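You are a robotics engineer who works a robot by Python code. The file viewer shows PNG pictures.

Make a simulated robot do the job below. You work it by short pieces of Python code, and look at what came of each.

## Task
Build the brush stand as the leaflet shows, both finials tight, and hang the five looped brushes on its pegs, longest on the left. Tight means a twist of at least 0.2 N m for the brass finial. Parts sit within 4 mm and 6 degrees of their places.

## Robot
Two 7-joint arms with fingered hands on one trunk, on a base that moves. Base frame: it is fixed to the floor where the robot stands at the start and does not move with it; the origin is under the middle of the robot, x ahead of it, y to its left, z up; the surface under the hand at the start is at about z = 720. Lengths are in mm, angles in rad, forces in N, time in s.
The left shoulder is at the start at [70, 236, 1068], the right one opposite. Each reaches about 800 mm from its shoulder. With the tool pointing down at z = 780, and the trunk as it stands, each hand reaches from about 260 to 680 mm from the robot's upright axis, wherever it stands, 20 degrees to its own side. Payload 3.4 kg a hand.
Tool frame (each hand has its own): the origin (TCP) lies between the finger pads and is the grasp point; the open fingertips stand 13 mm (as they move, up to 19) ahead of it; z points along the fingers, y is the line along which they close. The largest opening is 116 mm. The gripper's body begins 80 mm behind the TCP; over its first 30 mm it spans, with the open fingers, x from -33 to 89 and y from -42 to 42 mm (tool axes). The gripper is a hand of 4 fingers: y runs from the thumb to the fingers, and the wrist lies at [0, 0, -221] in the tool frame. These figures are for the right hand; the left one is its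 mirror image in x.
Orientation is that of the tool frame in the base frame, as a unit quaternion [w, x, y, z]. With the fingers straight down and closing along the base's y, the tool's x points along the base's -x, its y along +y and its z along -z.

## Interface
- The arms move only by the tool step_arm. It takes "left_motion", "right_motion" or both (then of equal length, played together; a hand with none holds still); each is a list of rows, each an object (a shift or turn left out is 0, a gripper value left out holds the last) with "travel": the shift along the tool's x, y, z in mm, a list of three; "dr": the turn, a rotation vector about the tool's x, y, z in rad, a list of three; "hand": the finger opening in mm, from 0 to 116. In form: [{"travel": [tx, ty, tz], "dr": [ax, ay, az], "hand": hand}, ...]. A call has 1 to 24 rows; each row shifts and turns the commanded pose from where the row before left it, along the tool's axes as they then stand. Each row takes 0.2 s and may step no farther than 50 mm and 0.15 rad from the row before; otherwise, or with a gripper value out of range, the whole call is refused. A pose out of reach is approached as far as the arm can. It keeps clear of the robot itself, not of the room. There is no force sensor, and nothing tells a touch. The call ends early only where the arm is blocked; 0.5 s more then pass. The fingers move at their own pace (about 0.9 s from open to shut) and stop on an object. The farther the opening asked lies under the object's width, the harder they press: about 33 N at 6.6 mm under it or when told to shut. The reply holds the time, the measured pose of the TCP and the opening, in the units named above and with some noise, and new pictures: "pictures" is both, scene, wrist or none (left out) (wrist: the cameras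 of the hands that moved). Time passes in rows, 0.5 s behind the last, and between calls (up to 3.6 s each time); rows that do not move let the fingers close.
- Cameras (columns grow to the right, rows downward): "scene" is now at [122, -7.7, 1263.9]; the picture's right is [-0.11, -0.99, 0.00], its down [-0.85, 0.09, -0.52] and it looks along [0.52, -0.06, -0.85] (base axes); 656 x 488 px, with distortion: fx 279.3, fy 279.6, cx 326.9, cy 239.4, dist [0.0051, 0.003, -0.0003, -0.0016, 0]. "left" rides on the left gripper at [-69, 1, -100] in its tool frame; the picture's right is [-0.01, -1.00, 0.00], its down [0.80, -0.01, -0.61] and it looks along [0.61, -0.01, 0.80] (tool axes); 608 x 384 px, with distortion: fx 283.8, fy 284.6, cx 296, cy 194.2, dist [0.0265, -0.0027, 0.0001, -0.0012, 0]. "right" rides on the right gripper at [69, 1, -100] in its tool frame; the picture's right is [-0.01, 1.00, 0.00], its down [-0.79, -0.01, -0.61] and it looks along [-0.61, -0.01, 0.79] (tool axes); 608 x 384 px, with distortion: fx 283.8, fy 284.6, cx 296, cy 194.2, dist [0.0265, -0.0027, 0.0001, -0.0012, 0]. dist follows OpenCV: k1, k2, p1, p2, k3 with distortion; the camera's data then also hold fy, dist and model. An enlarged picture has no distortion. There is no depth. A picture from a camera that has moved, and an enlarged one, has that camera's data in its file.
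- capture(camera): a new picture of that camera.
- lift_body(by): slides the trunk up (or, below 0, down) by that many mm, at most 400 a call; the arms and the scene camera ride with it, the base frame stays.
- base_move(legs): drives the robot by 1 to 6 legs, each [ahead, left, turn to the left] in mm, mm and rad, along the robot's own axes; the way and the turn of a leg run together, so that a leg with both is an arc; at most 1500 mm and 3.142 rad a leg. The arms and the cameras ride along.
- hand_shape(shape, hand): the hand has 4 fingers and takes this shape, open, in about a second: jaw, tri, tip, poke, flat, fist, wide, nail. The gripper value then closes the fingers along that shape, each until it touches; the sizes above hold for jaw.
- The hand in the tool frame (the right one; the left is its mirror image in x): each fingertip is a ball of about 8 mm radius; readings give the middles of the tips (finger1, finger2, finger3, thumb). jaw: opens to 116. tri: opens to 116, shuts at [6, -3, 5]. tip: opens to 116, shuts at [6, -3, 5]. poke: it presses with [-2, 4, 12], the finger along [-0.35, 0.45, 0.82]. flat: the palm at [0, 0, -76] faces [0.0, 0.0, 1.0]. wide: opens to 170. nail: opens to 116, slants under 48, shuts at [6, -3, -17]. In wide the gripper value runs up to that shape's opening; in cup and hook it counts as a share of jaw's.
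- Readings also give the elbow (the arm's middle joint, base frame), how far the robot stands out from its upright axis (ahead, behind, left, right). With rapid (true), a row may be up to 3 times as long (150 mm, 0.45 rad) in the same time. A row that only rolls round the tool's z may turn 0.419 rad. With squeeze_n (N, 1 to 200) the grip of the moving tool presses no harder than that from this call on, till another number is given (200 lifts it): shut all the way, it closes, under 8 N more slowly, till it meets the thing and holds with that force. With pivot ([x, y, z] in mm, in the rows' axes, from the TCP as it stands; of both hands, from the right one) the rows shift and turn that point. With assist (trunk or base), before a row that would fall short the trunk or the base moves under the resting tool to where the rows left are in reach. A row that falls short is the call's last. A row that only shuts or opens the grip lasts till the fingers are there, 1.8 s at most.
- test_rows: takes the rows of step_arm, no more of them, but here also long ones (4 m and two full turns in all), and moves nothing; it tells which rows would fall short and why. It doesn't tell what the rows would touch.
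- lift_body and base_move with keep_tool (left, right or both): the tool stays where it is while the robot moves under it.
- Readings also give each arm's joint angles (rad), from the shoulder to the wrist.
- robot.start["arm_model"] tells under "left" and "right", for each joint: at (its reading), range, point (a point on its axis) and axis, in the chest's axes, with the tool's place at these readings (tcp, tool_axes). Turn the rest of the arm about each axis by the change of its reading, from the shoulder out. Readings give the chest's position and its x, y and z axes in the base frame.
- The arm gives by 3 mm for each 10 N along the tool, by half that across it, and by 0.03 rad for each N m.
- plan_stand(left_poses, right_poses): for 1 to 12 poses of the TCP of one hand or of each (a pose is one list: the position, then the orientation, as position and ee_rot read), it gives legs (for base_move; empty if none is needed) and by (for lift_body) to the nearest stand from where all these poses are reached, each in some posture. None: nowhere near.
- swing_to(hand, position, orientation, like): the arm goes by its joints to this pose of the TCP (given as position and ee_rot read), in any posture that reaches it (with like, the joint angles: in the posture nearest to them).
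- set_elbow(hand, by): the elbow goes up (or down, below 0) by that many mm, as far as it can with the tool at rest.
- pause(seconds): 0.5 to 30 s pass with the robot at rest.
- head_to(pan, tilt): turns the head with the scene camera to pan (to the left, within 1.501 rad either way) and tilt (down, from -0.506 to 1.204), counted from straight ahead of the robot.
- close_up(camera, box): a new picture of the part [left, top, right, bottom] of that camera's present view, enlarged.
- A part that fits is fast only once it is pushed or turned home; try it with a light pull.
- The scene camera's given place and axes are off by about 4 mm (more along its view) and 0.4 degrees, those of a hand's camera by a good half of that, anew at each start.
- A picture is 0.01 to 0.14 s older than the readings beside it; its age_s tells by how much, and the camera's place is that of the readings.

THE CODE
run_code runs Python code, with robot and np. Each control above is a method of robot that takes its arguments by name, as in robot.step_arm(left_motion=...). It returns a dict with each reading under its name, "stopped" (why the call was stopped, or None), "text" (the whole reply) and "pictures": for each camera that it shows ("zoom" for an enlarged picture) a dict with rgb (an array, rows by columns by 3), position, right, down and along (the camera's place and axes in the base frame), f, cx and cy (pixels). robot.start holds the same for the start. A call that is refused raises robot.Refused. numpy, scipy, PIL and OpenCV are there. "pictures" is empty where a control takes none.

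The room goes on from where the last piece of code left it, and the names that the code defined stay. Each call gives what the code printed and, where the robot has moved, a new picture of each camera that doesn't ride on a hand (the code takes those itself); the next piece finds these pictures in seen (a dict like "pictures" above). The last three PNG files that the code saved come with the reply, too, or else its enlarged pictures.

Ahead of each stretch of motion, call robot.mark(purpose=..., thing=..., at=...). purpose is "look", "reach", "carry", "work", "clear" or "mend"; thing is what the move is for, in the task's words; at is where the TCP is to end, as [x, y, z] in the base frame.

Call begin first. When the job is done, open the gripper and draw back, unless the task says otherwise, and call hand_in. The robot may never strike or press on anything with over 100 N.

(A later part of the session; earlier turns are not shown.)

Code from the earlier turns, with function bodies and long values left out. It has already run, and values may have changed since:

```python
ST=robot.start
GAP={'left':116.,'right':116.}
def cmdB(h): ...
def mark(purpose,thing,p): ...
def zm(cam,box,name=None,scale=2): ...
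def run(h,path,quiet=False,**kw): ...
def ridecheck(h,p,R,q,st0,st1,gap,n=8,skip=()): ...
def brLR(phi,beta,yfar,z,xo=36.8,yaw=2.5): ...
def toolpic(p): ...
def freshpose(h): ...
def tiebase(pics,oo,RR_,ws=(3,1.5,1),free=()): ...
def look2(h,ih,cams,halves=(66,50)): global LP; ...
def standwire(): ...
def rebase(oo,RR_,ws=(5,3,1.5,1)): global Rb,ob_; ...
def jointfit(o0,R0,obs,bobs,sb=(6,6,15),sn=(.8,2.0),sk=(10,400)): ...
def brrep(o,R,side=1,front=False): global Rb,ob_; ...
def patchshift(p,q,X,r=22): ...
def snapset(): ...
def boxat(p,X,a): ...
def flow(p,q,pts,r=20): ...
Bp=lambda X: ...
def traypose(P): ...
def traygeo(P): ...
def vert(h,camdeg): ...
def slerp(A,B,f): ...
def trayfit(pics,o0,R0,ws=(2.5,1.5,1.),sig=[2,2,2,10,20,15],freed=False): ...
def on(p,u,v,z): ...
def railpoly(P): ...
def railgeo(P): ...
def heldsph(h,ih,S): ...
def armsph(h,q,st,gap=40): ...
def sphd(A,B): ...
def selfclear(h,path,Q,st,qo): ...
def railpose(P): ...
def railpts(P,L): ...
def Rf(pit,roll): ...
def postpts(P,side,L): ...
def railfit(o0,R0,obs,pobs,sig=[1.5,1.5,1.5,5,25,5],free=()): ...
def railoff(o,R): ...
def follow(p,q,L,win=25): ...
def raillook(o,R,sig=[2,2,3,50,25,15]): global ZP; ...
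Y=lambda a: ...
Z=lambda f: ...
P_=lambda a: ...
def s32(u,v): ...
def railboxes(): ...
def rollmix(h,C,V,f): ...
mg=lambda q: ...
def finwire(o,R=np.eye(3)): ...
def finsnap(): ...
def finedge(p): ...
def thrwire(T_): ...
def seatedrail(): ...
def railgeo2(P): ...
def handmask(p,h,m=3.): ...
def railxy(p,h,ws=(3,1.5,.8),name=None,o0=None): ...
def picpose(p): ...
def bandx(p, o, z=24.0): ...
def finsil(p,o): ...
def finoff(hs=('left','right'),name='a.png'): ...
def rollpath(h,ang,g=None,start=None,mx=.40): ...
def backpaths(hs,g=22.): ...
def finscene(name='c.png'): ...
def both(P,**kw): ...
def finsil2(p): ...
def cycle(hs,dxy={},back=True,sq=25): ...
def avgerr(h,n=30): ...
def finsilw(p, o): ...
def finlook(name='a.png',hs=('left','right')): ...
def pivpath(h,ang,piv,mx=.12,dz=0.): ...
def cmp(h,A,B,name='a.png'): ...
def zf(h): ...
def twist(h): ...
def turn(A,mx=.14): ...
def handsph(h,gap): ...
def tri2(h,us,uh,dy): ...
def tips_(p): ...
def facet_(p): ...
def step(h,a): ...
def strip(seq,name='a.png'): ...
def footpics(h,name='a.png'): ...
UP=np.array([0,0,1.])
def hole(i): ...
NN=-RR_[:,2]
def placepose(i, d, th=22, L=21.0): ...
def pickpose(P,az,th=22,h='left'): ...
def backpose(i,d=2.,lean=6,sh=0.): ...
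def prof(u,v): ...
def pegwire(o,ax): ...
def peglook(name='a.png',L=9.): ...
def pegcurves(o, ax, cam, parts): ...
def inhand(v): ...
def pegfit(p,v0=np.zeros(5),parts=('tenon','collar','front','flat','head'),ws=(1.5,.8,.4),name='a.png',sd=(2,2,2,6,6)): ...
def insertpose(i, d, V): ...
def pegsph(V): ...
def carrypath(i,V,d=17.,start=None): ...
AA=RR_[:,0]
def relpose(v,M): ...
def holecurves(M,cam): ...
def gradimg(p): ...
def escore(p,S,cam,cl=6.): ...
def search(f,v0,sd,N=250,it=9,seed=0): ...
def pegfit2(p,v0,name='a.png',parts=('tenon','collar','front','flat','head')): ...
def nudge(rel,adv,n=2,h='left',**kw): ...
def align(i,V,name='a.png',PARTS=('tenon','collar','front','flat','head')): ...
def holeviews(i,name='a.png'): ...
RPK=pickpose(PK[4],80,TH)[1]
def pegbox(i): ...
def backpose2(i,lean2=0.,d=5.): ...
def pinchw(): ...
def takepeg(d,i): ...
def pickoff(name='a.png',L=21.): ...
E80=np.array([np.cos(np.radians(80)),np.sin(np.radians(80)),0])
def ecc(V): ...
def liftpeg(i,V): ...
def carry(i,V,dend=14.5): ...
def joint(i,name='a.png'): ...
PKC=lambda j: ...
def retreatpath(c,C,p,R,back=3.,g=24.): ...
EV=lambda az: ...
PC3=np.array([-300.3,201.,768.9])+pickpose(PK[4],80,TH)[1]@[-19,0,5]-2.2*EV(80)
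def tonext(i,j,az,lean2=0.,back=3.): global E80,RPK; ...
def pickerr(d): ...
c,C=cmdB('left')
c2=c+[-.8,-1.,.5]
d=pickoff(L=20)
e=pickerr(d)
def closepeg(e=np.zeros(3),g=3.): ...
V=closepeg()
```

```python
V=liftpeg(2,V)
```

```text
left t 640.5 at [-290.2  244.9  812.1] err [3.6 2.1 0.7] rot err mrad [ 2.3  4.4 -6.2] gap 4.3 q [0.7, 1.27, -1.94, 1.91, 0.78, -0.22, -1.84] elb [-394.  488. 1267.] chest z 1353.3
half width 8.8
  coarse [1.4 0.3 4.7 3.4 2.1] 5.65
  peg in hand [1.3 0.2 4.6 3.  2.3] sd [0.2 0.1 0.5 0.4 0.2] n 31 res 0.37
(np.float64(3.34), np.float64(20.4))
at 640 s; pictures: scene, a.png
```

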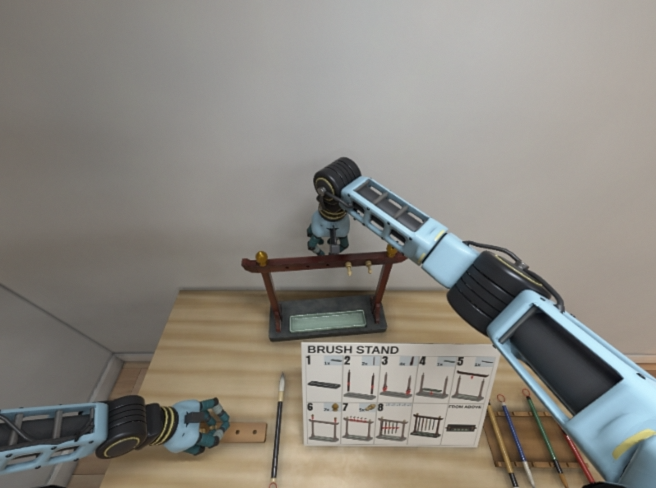

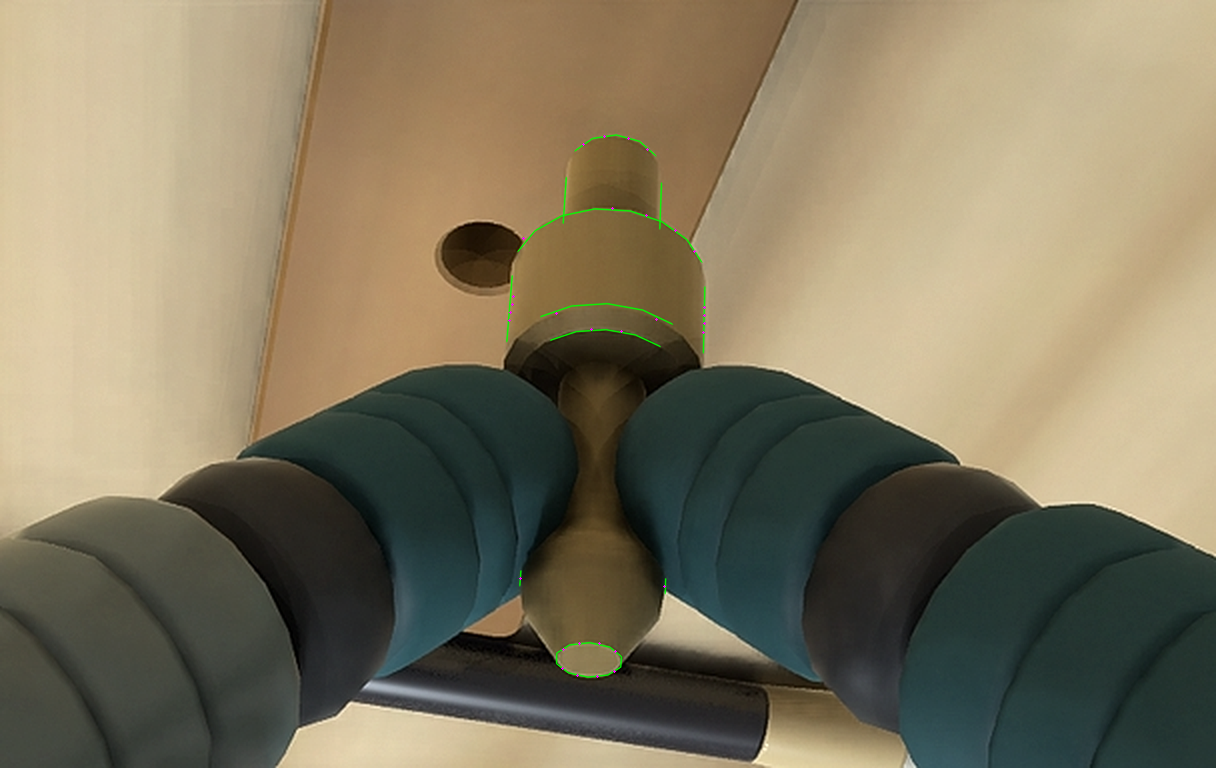

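```python
Vp=V+[0,0,0,-2.5,0]; carry(2,Vp,13.); REL,V=align(2,Vp); print(ecc(V))
```

```text
23 True 0.04 {'leaf': (23, 'hand', 20), 'rail2': (4, 'held', 22), 'rail3': (-4, 'held', 22), 'peg3': (19, 'hand', 22)} {'trunk': 165, 'own': 168, 'other': 43, 'hand-other': 34}
left t 646.3 at [ -50.    -7.3 1017.8] err [ 1.6  1.  -0.7] rot err mrad [ 3.9  2.3 -4. ] gap 5.1 q [1.12, 0.16, -1.94, 1.77, -0.01, -1.73, -2.72] elb [-213.  250. 1221.] chest z 1349.9
  coarse [ 2.   0.1  5.7  3.6 -1.4] 5.71
  peg in hand [ 1.2  0.2  4.1  2.2 -1.7] sd [0.2 0.1 0.5 0.4 0.2] n 30 res 0.28
  tip right/up/gap, pitch(head up), yaw(head right) [-1.9  2.1  5.3 -1.3  3.2] sd [0.1 0.2 0.1 0.4 0.1] hl [ 0.6  0.1 -0.2] hr [ 0.2 -1.1  0.8] tips [[-17.9, 7.7, 3.3], [-18.7, -8.6, 4.5]]
(np.float64(2.99), np.float64(20.0))
at 646 s; pictures: scene, a.png
```

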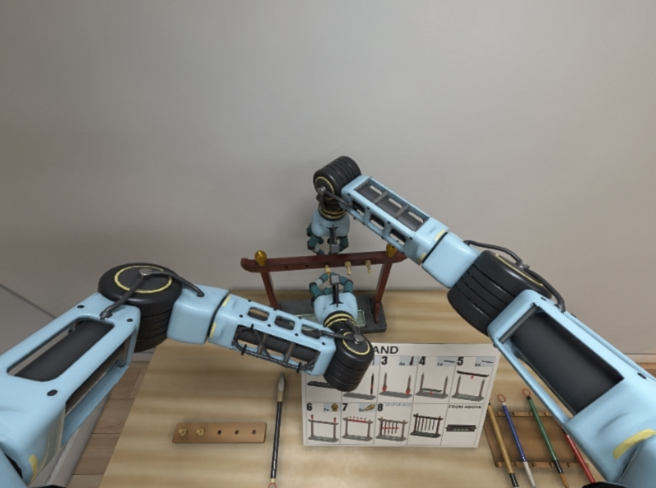

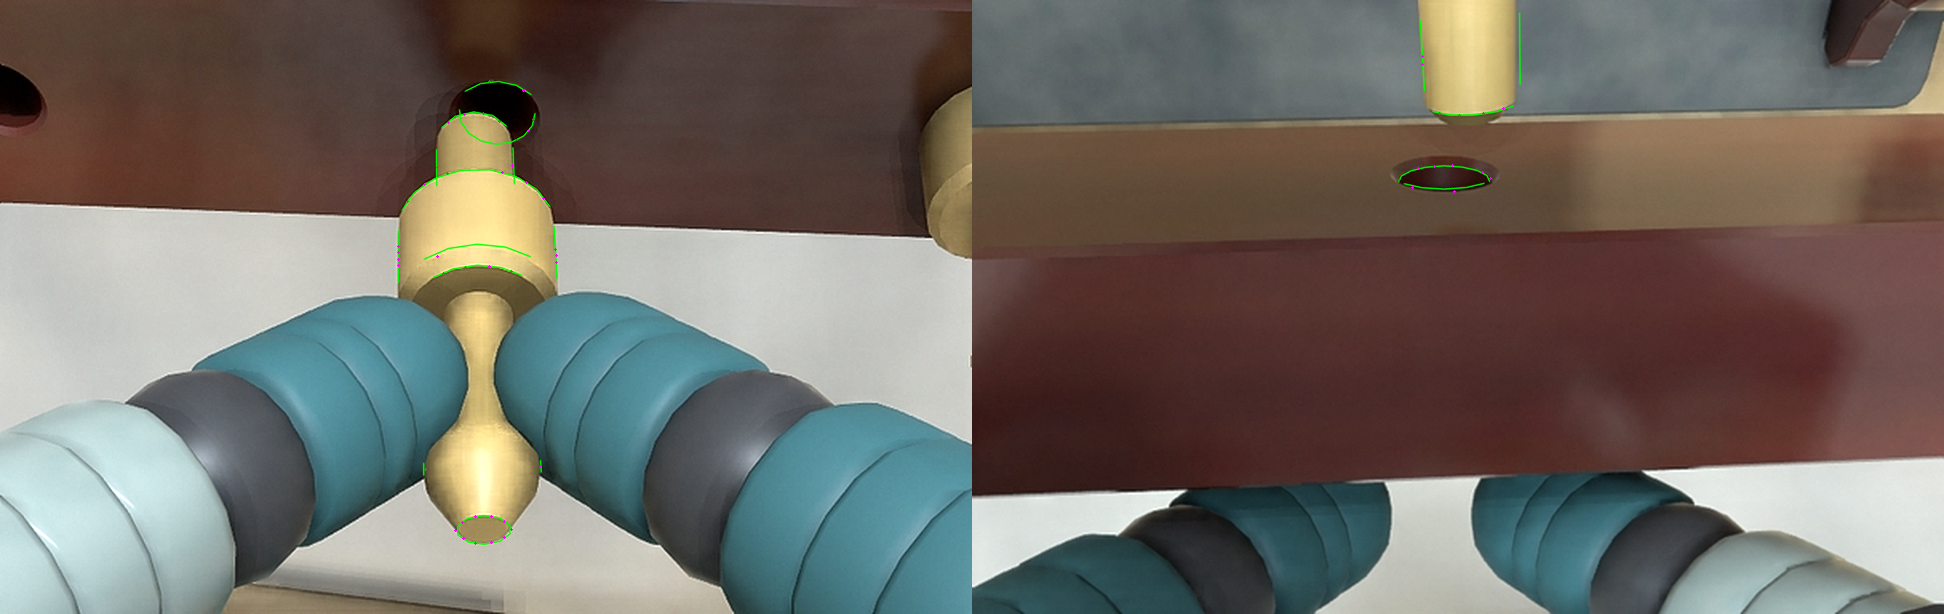

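```python
nudge([-1.7,2.2],3.); REL,V=align(2,V); print(ecc(V))
```

```text
left t 646.9 at [ -46.4   -9.7 1015.8] err [ 2.1  0.1 -0.5] rot err mrad [ 3.9  2.3 -4. ] gap 5.2 q [1.11, 0.15, -1.94, 1.76, -0.01, -1.72, -2.72] elb [-213.  250. 1220.] chest z 1349.9
  coarse [ 1.6  0.3  4.8  3.  -0.7] 5.72
  peg in hand [ 1.1  0.3  4.   2.1 -0.6] sd [0.2 0.1 0.5 0.4 0.2] n 34 res 0.22
  tip right/up/gap, pitch(head up), yaw(head right) [ 0.7  0.2  3.  -1.2  2.1] sd [0.1 0.2 0.1 0.5 0.2] hl [ 1.1 -2.   0.1] hr [ 0.4 -1.   0.3] tips [[-19.4, 7.8, 3.9], [-18.7, -8.6, 4.5]]
(np.float64(2.89), np.float64(20.0))
at 647 s; pictures: scene, a.png
```

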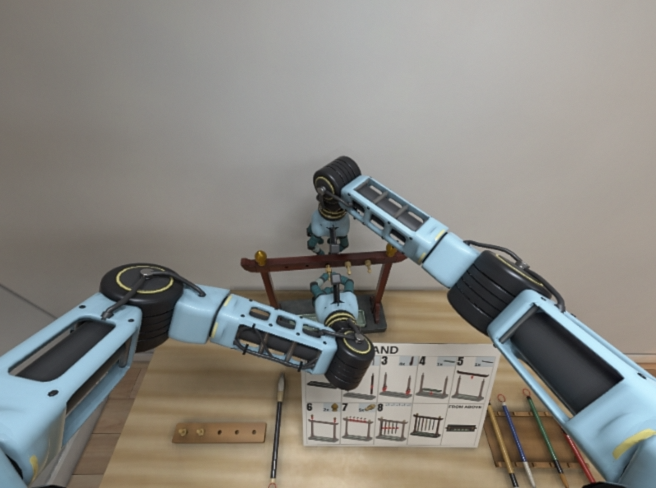

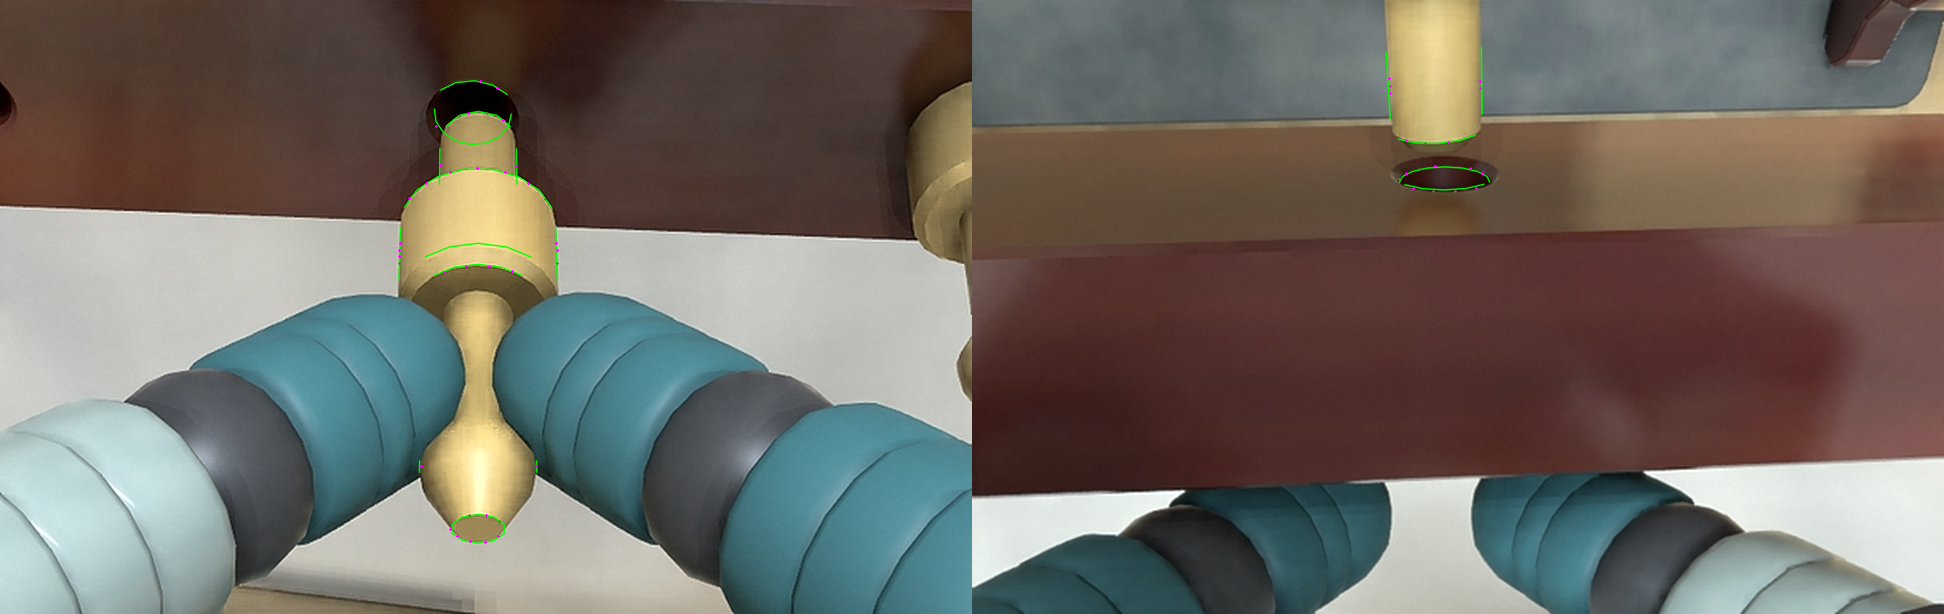

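```python
c,C=cmdB('left'); d=-AA*.8-UP*.5; run('left',[[c+d+NN*1,C,3.],[c+d+NN*4,C,3.],[c+d+NN*7.5,C,3.]]); pl,pr=holeviews(2)
```

```text
left t 647.9 at [ -40.7   -8.6 1014.4] err [ 0.3 -0.3 -1.4] rot err mrad [ 3.9 -2.1 -4.1] gap 5.2 q [1.12, 0.15, -1.94, 1.74, -0.0, -1.7, -2.72] elb [-211.  251. 1222.] chest z 1349.9
[[-19.4, 7.8, 3.9], [-18.7, -8.6, 4.5]]
at 648 s; pictures: scene, a.png
```

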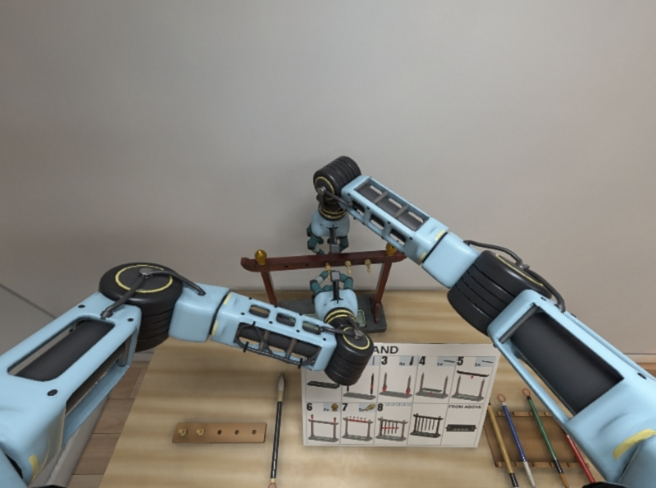

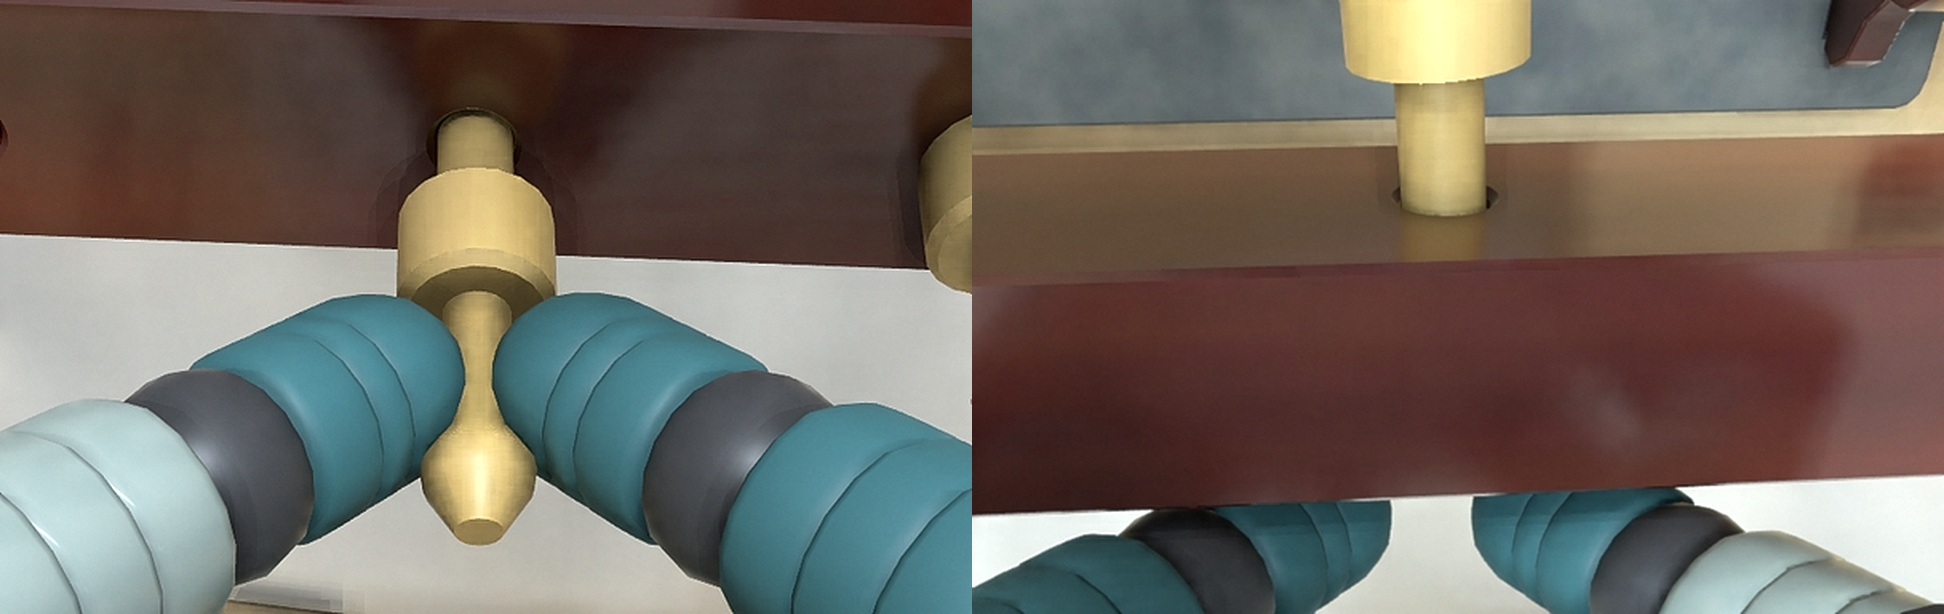

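```python
mark('work','third peg',insertpose(2,0,V)[0]); c,C=cmdB('left'); d=-AA*.7+UP*.4; run('left',[[c+NN*k+d*f,C,3.] for k,f in ((3,.5),(7.5,1),(12,1))]); pl,pr=holeviews(2)
```

```text
left t 649.1 at [ -29.3   -6.5 1015.9] err [-0.2 -0.1 -0.3] rot err mrad [ 3.3 -2.1 -6.8] gap 5.2 q [1.13, 0.16, -1.93, 1.72, 0.0, -1.67, -2.73] elb [-211.  251. 1226.] chest z 1349.9
[[-18.8, 8.9, 4.4], [-19.1, -8.9, 2.8]]
at 649 s; pictures: scene, a.png
```

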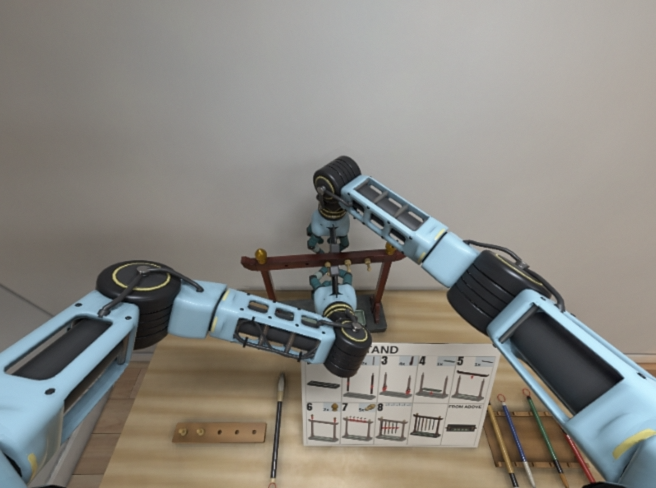

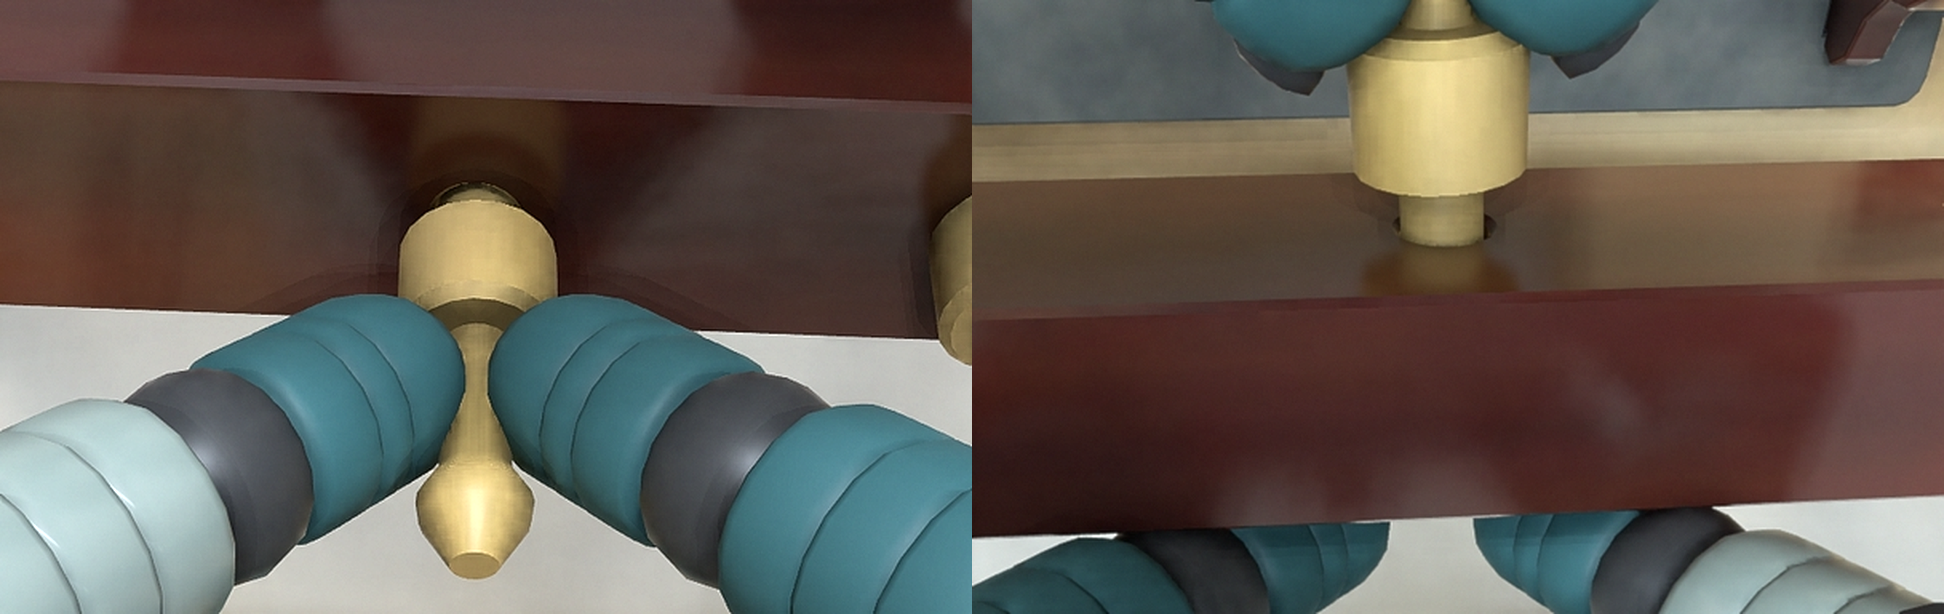

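```python
c,C=cmdB('left'); run('left',[[c+NN*k,C,3.] for k in (3.5,7.5,10.5)]); pl,pr=holeviews(2)
```

```text
left t 650.3 at [ -22.    -6.3 1016.7] err [-3.3 -0.9  0.5] rot err mrad [ 5.6 -2.1 -3. ] gap 6.0 q [1.13, 0.16, -1.93, 1.7, 0.01, -1.64, -2.74] elb [-210.  253. 1228.] chest z 1351.6
[[-19.4, 9.9, 2.8], [-18.7, -8.6, 3.2]]
at 650 s; pictures: scene, a.png
```

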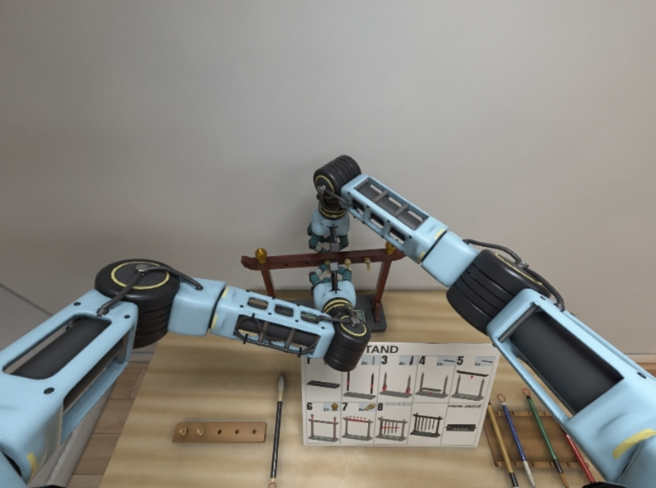

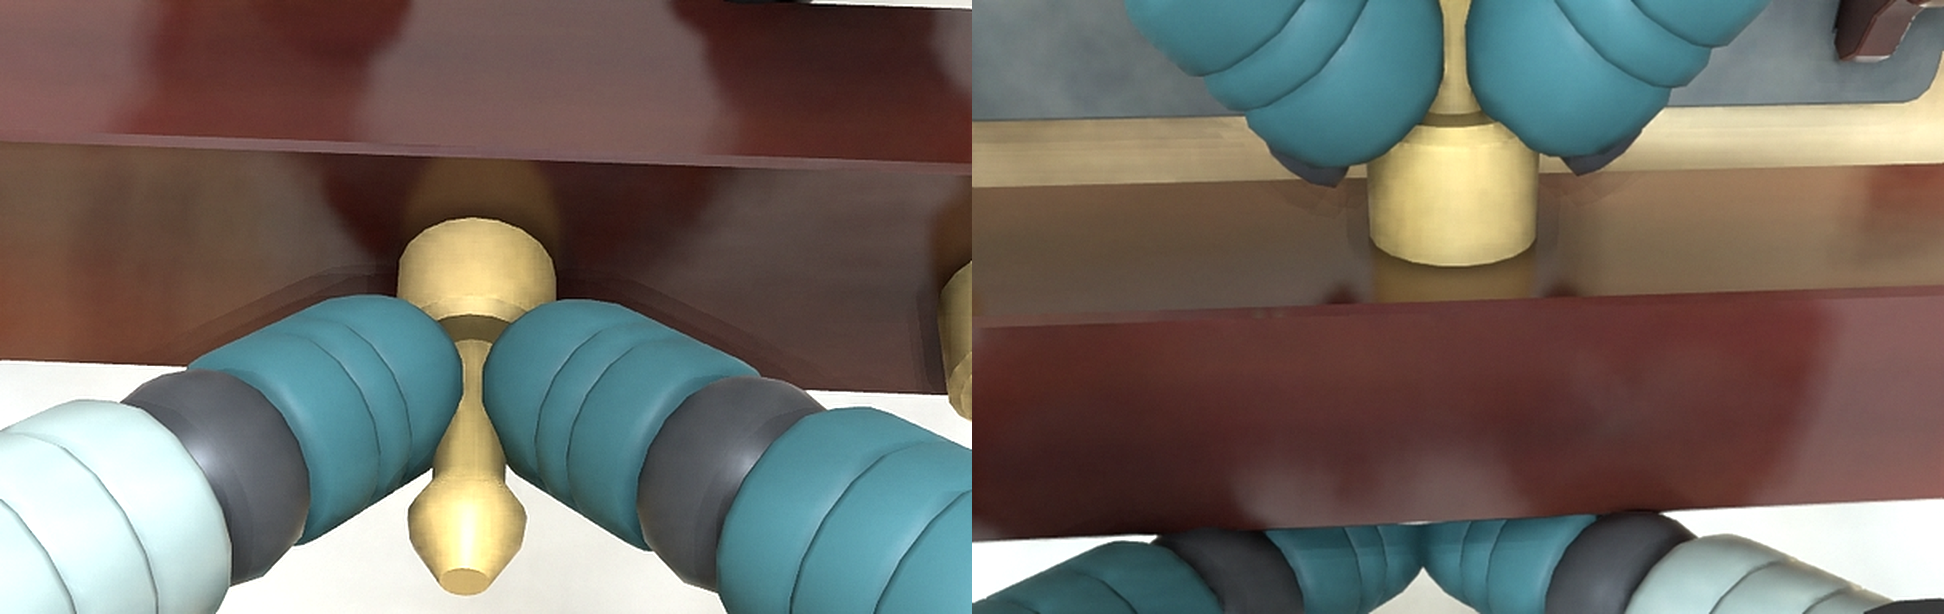

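```python
c,C=cmdB('left'); run('left',[[c-NN*k,C,3.] for k in (6,13,17)]); pl,pr=holeviews(2); print(ST['right_fingertips'])
```

```text
left t 651.5 at [ -33.    -5.5 1015.8] err [ 2.6  1.5 -0.4] rot err mrad [ 3.9  0.6 -4.2] gap 5.5 q [1.13, 0.16, -1.94, 1.74, 0.0, -1.68, -2.73] elb [-209.  249. 1224.] chest z 1352.8
[[-19.2, 7.7, 3.1], [-19.8, -8.9, 3.4]]
[[17.6, 12.1, 5.1], [-18.9, 12.2, 4.8], [-19.6, -11.5, 4.6], [18.1, -12.0, 5.0]]
at 651 s; pictures: scene, a.png
```

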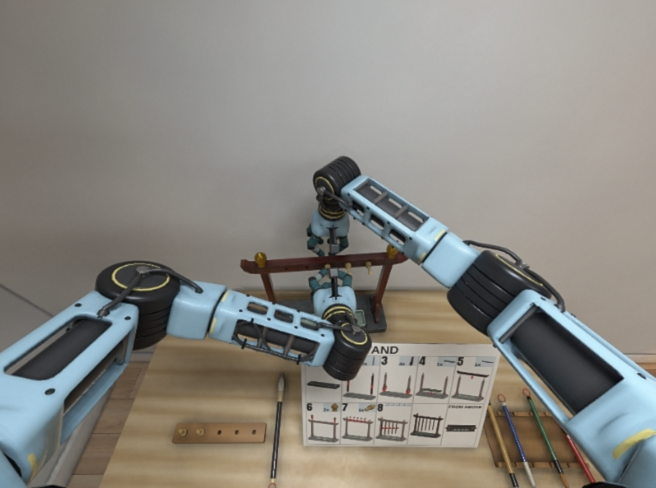

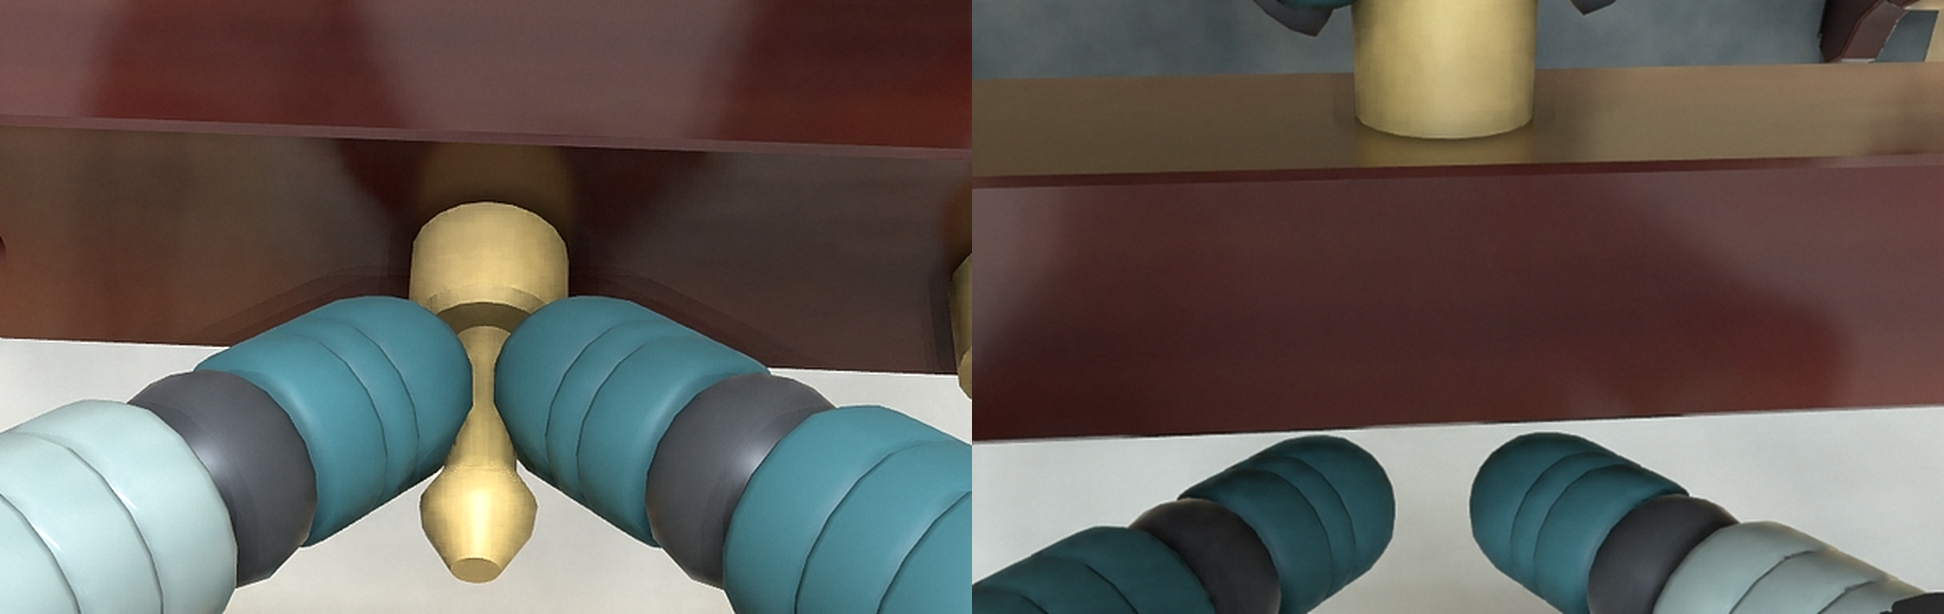

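```python
PC3=PC3+[1.1,-.2,.3]; tonext(2,1,120,lean2=11,back=4.); d=pickoff(L=20); e=pickerr(d); print(e@E80,e@RPK[:,1])
```

```text
26 True 0.05 {'leaf': (24, 'hand', 2), 'rail2': (5, 'hand', 0), 'rail3': (1, 'hand', 0), 'peg3': (6, 'hand', 0)}
9 True 0.35 {'wall': (18, 'hand', 5), 'rail2': (-3, 'hand', 0), 'rail3': (-1, 'hand', 8), 'rail4': (21, 'hand', 8), 'peg3': (29, 'hand', 0), 'peg2': (24, 'hand', 0)} [ 1.1 -0.1 -1.   0.9 -2.2  1.5  2.3]
left t 657.7 at [-288.6  289.9  772.3] err [2.  3.5 3.1] rot err mrad [ 0.9  2.5 -5.4] gap 21.2 q [0.39, 1.25, -1.69, 1.72, 0.35, -0.09, -1.3] elb [-411.  485. 1245.] chest z 1351.1
right t 657.7 at [  45.6   49.1 1032.3] err [ 2.9  0.7 -3.4] rot err mrad [-1.6 -0.3  0.8] gap 7.1 q [1.08, -0.04, -1.03, 0.95, -2.23, 1.46, 2.3] elb [-207. -203. 1236.] chest z 1351.1
  seat - pinch [  1.8  -1.8 -22. ] [0.1 0.2 0.3] score 3.54
  move by [ 1.   0.3 -2. ]
-0.22987190061311397 -1.064610060234947
at 658 s; pictures: scene, a.png
```

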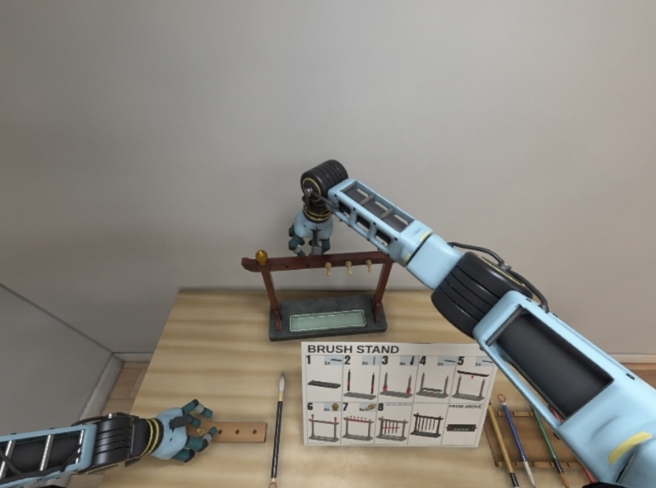

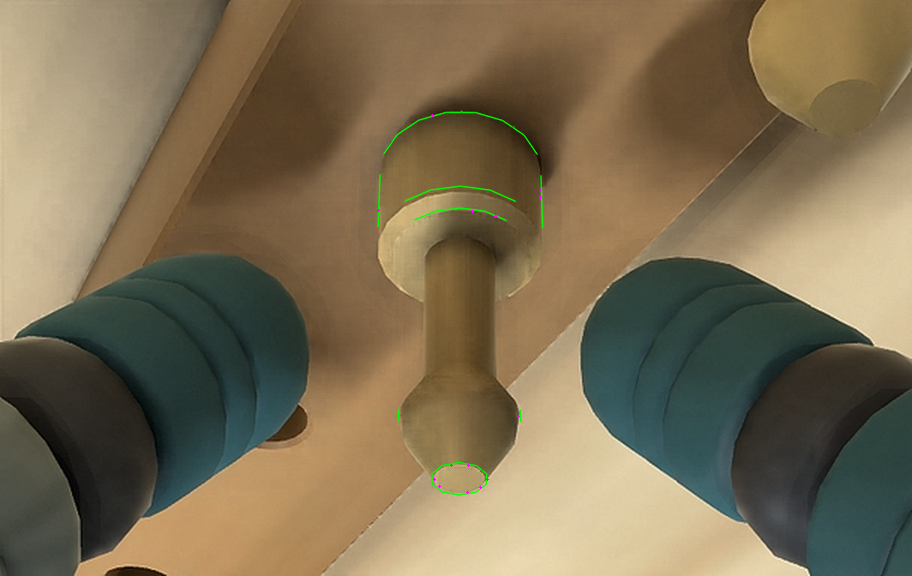

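```python
def settle(e,f=.7):
    c,C=cmdB('left'); c=c+e*f; run('left',[[c,C,13.]],quiet=True); d=pickoff('b.png',L=20); e=pickerr(d); ok=abs(e@E80)<.9 and abs(e@RPK[:,1])<1.6 and abs(e[2])<1.6; print(ok,e@E80,e@RPK[:,1]); return ok,e
ok,e=settle(e)
if ok: V=closepeg()
```

```text
seat - pinch [  1.6  -1.8 -20.5] [0.1 0.2 0.2] score 5.08
  move by [ 0.9  0.3 -0.5]
True -0.18639028604220176 -0.8838717090802818
left t 660.5 at [-287.1  289.5  769.3] err [2.9 2.9 1.5] rot err mrad [ 3.6  3.1 -5.2] gap 2.3 q [0.39, 1.24, -1.68, 1.72, 0.35, -0.09, -1.3] elb [-415.  482. 1243.] chest z 1351.0
[[-18.4, 10.6, 4.0], [-19.0, -10.1, 5.3]]
  coarse [0.8 0.8 5.1 1.6 0.8] 5.43
  peg in hand [1.1 0.7 6.4 3.1 1.2] sd [0.3 0.1 0.7 0.8 0.3] n 31 res 0.29
(np.float64(4.11), np.float64(22.0))
at 661 s; pictures: scene, b.png, a.png
```

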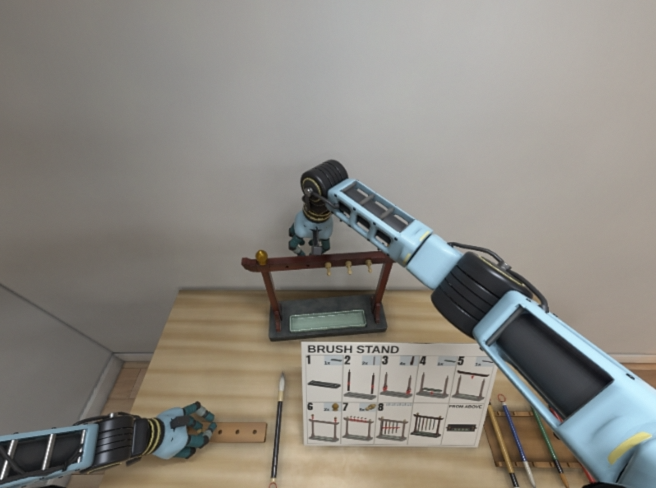

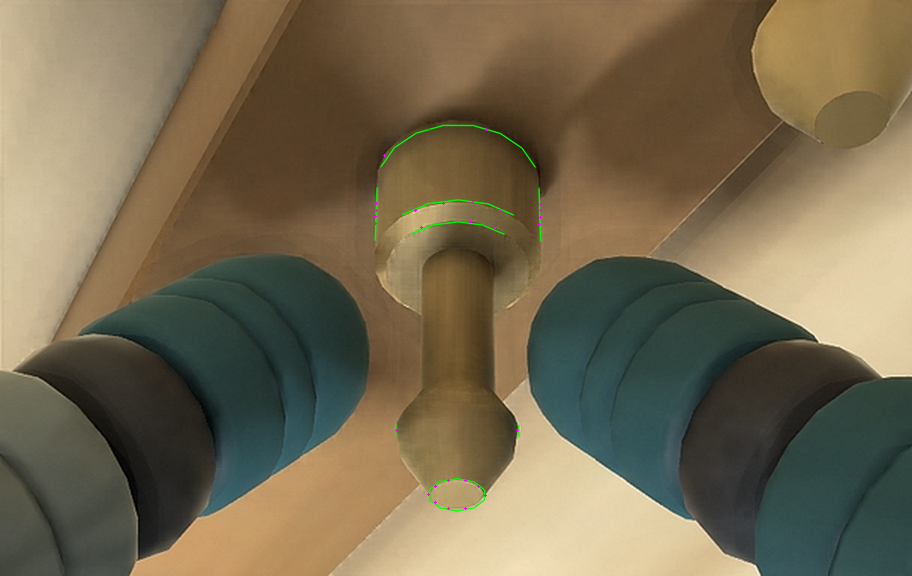

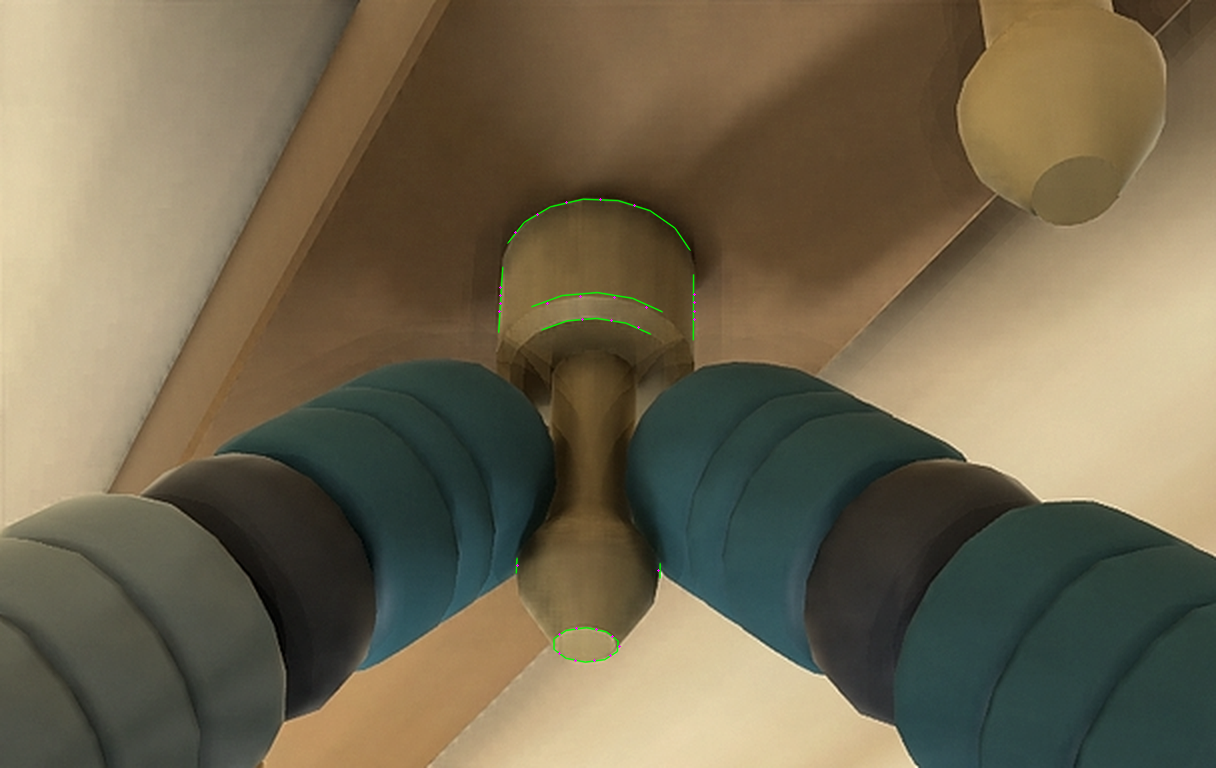

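```python
V=liftpeg(1,V)
```

```text
left t 662.1 at [-287.5  288.9  810.5] err [2.5 2.2 0.7] rot err mrad [ 3.6  3.1 -5.2] gap 2.3 q [0.52, 1.37, -1.78, 1.9, 0.41, -0.14, -1.35] elb [-416.  496. 1278.] chest z 1351.0
half width 10.3
  coarse [ 1.4  0.8  6.4  3.4 -0.9] 5.28
  peg in hand [ 1.2  0.7  6.   2.9 -1. ] sd [0.2 0.1 0.6 0.5 0.2] n 28 res 0.2
(np.float64(3.91), np.float64(21.7))
at 662 s; pictures: scene, a.png
```

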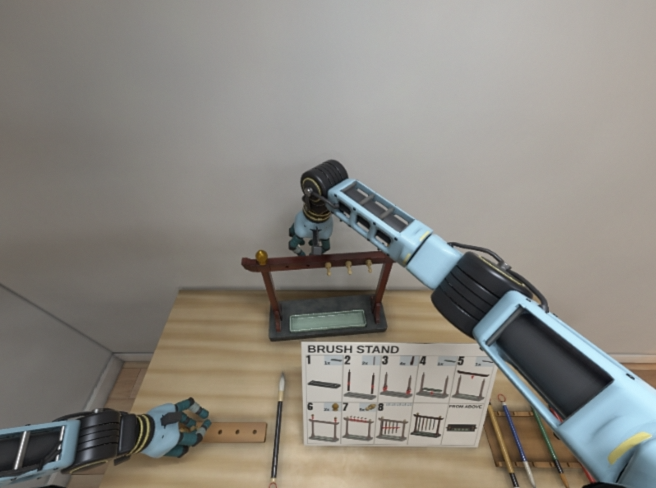

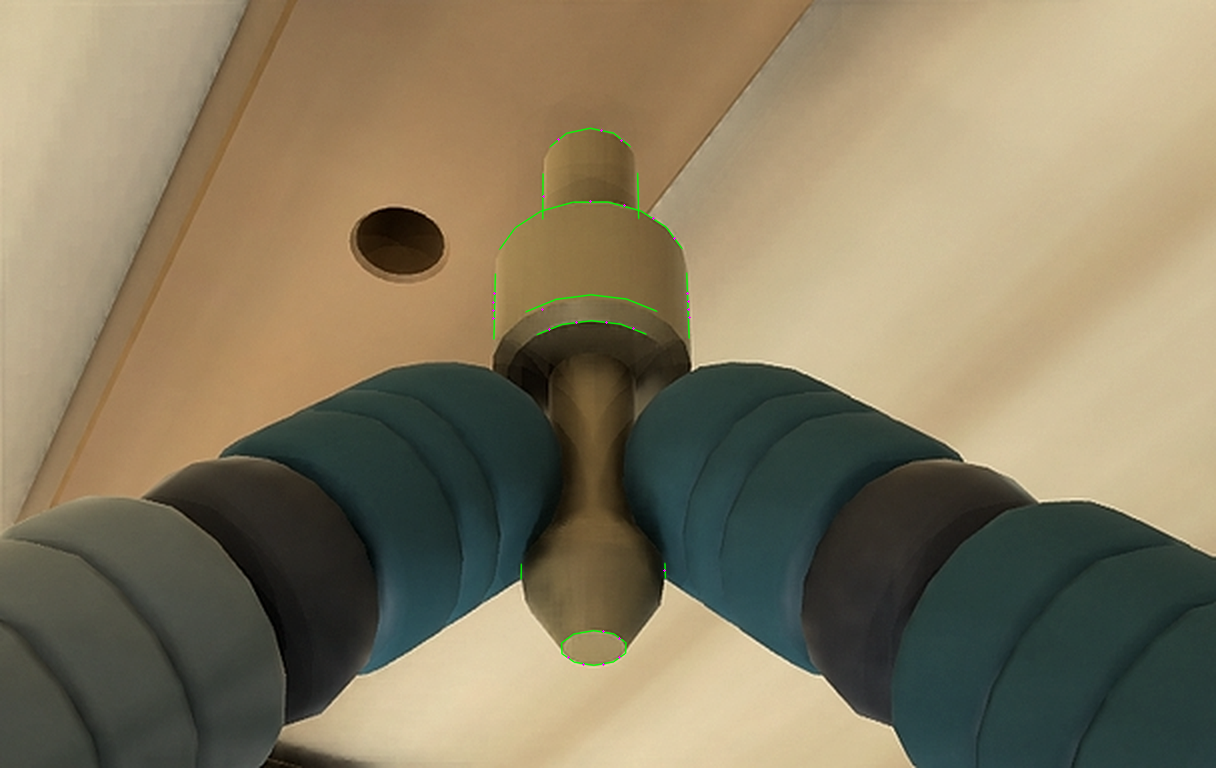

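```python
Vp=V+[0,0,-.6,-3.,0]; BIAS=np.array([-1.6,-1.2,.9]); carry(1,Vp,13.5); REL,V=align(1,Vp); print(ecc(V))
```

```text
23 True 0.01 {'leaf': (22, 'hand', 21), 'rail3': (-1, 'held', 22), 'rail4': (34, 'hand', 22), 'peg2': (19, 'hand', 22)} {'trunk': 195, 'own': 171, 'other': 43, 'hand-other': 39}
left t 667.0 at [ -56.1   38.1 1018.2] err [ 0.4 -1.5  0.2] rot err mrad [ 5.3  1.5 -5.6] gap 2.3 q [1.04, 0.38, -1.91, 1.95, -0.17, -1.67, -2.8] elb [-230.  311. 1212.] chest z 1353.3
  coarse [ 1.8  0.8  6.   0.3 -2.6] 5.71
  peg in hand [ 1.8  0.8  6.5  0.6 -2.5] sd [0.2 0.1 0.6 0.5 0.2] n 28 res 0.25
  tip right/up/gap, pitch(head up), yaw(head right) [ 0.1 -0.2  5.5 -0.1  0.8] sd [0.2 0.9 0.3 0.4 0.2] hl [ 1.8 -0.   1.8] hr [ 0.9 -1.3  0.6] tips [[-18.7, 10.1, 3.9], [-19.1, -8.0, 4.4]]
(np.float64(4.55), np.float64(22.0))
at 667 s; pictures: scene, a.png
```

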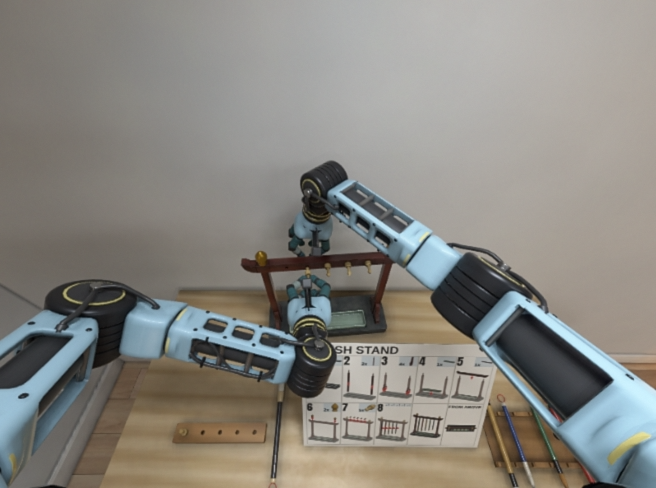

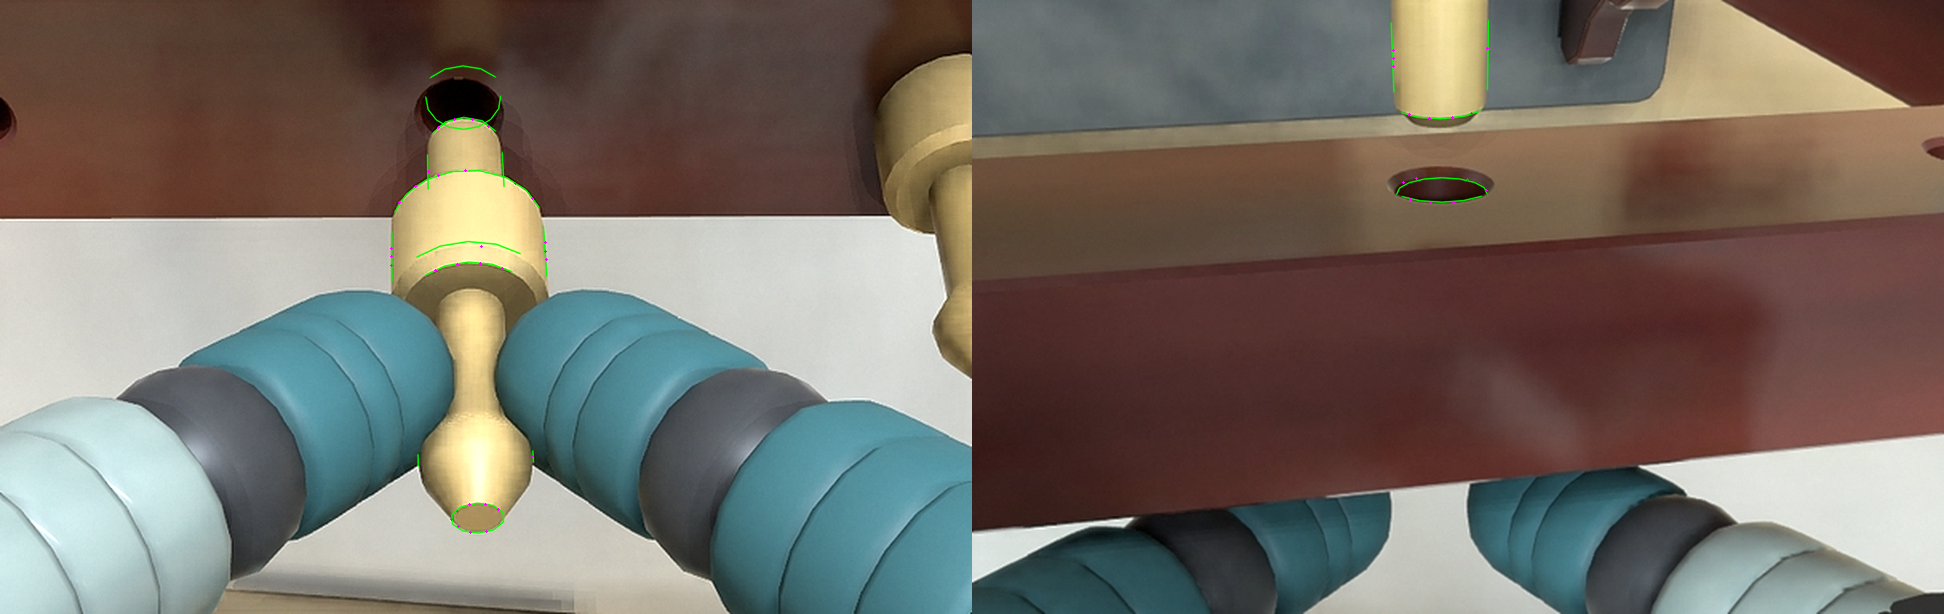

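```python
nudge([.1,1.8],3.3); REL,V=align(1,V); print(ecc(V))
```

```text
left t 667.8 at [ -52.    39.1 1016.1] err [ 1.2 -0.9 -0.1] rot err mrad [ 3.6  3.2 -6.6] gap 3.7 q [1.04, 0.38, -1.91, 1.93, -0.17, -1.66, -2.8] elb [-230.  311. 1212.] chest z 1353.3
  coarse [ 2.3  0.6  7.1  1.3 -1. ] 5.77
  peg in hand [ 1.9  0.7  6.5  0.6 -1.1] sd [0.2 0.1 0.6 0.4 0.2] n 27 res 0.23
  tip right/up/gap, pitch(head up), yaw(head right) [ 1.3 -1.1  2.5  0.2 -0.4] sd [0.1 0.2 0.1 0.4 0.2] hl [ 2.6 -0.6  0.6] hr [ 0.9 -1.1  0. ] tips [[-18.7, 10.1, 3.9], [-18.6, -9.8, 5.0]]
(np.float64(4.66), np.float64(22.0))
at 668 s; pictures: scene, a.png
```

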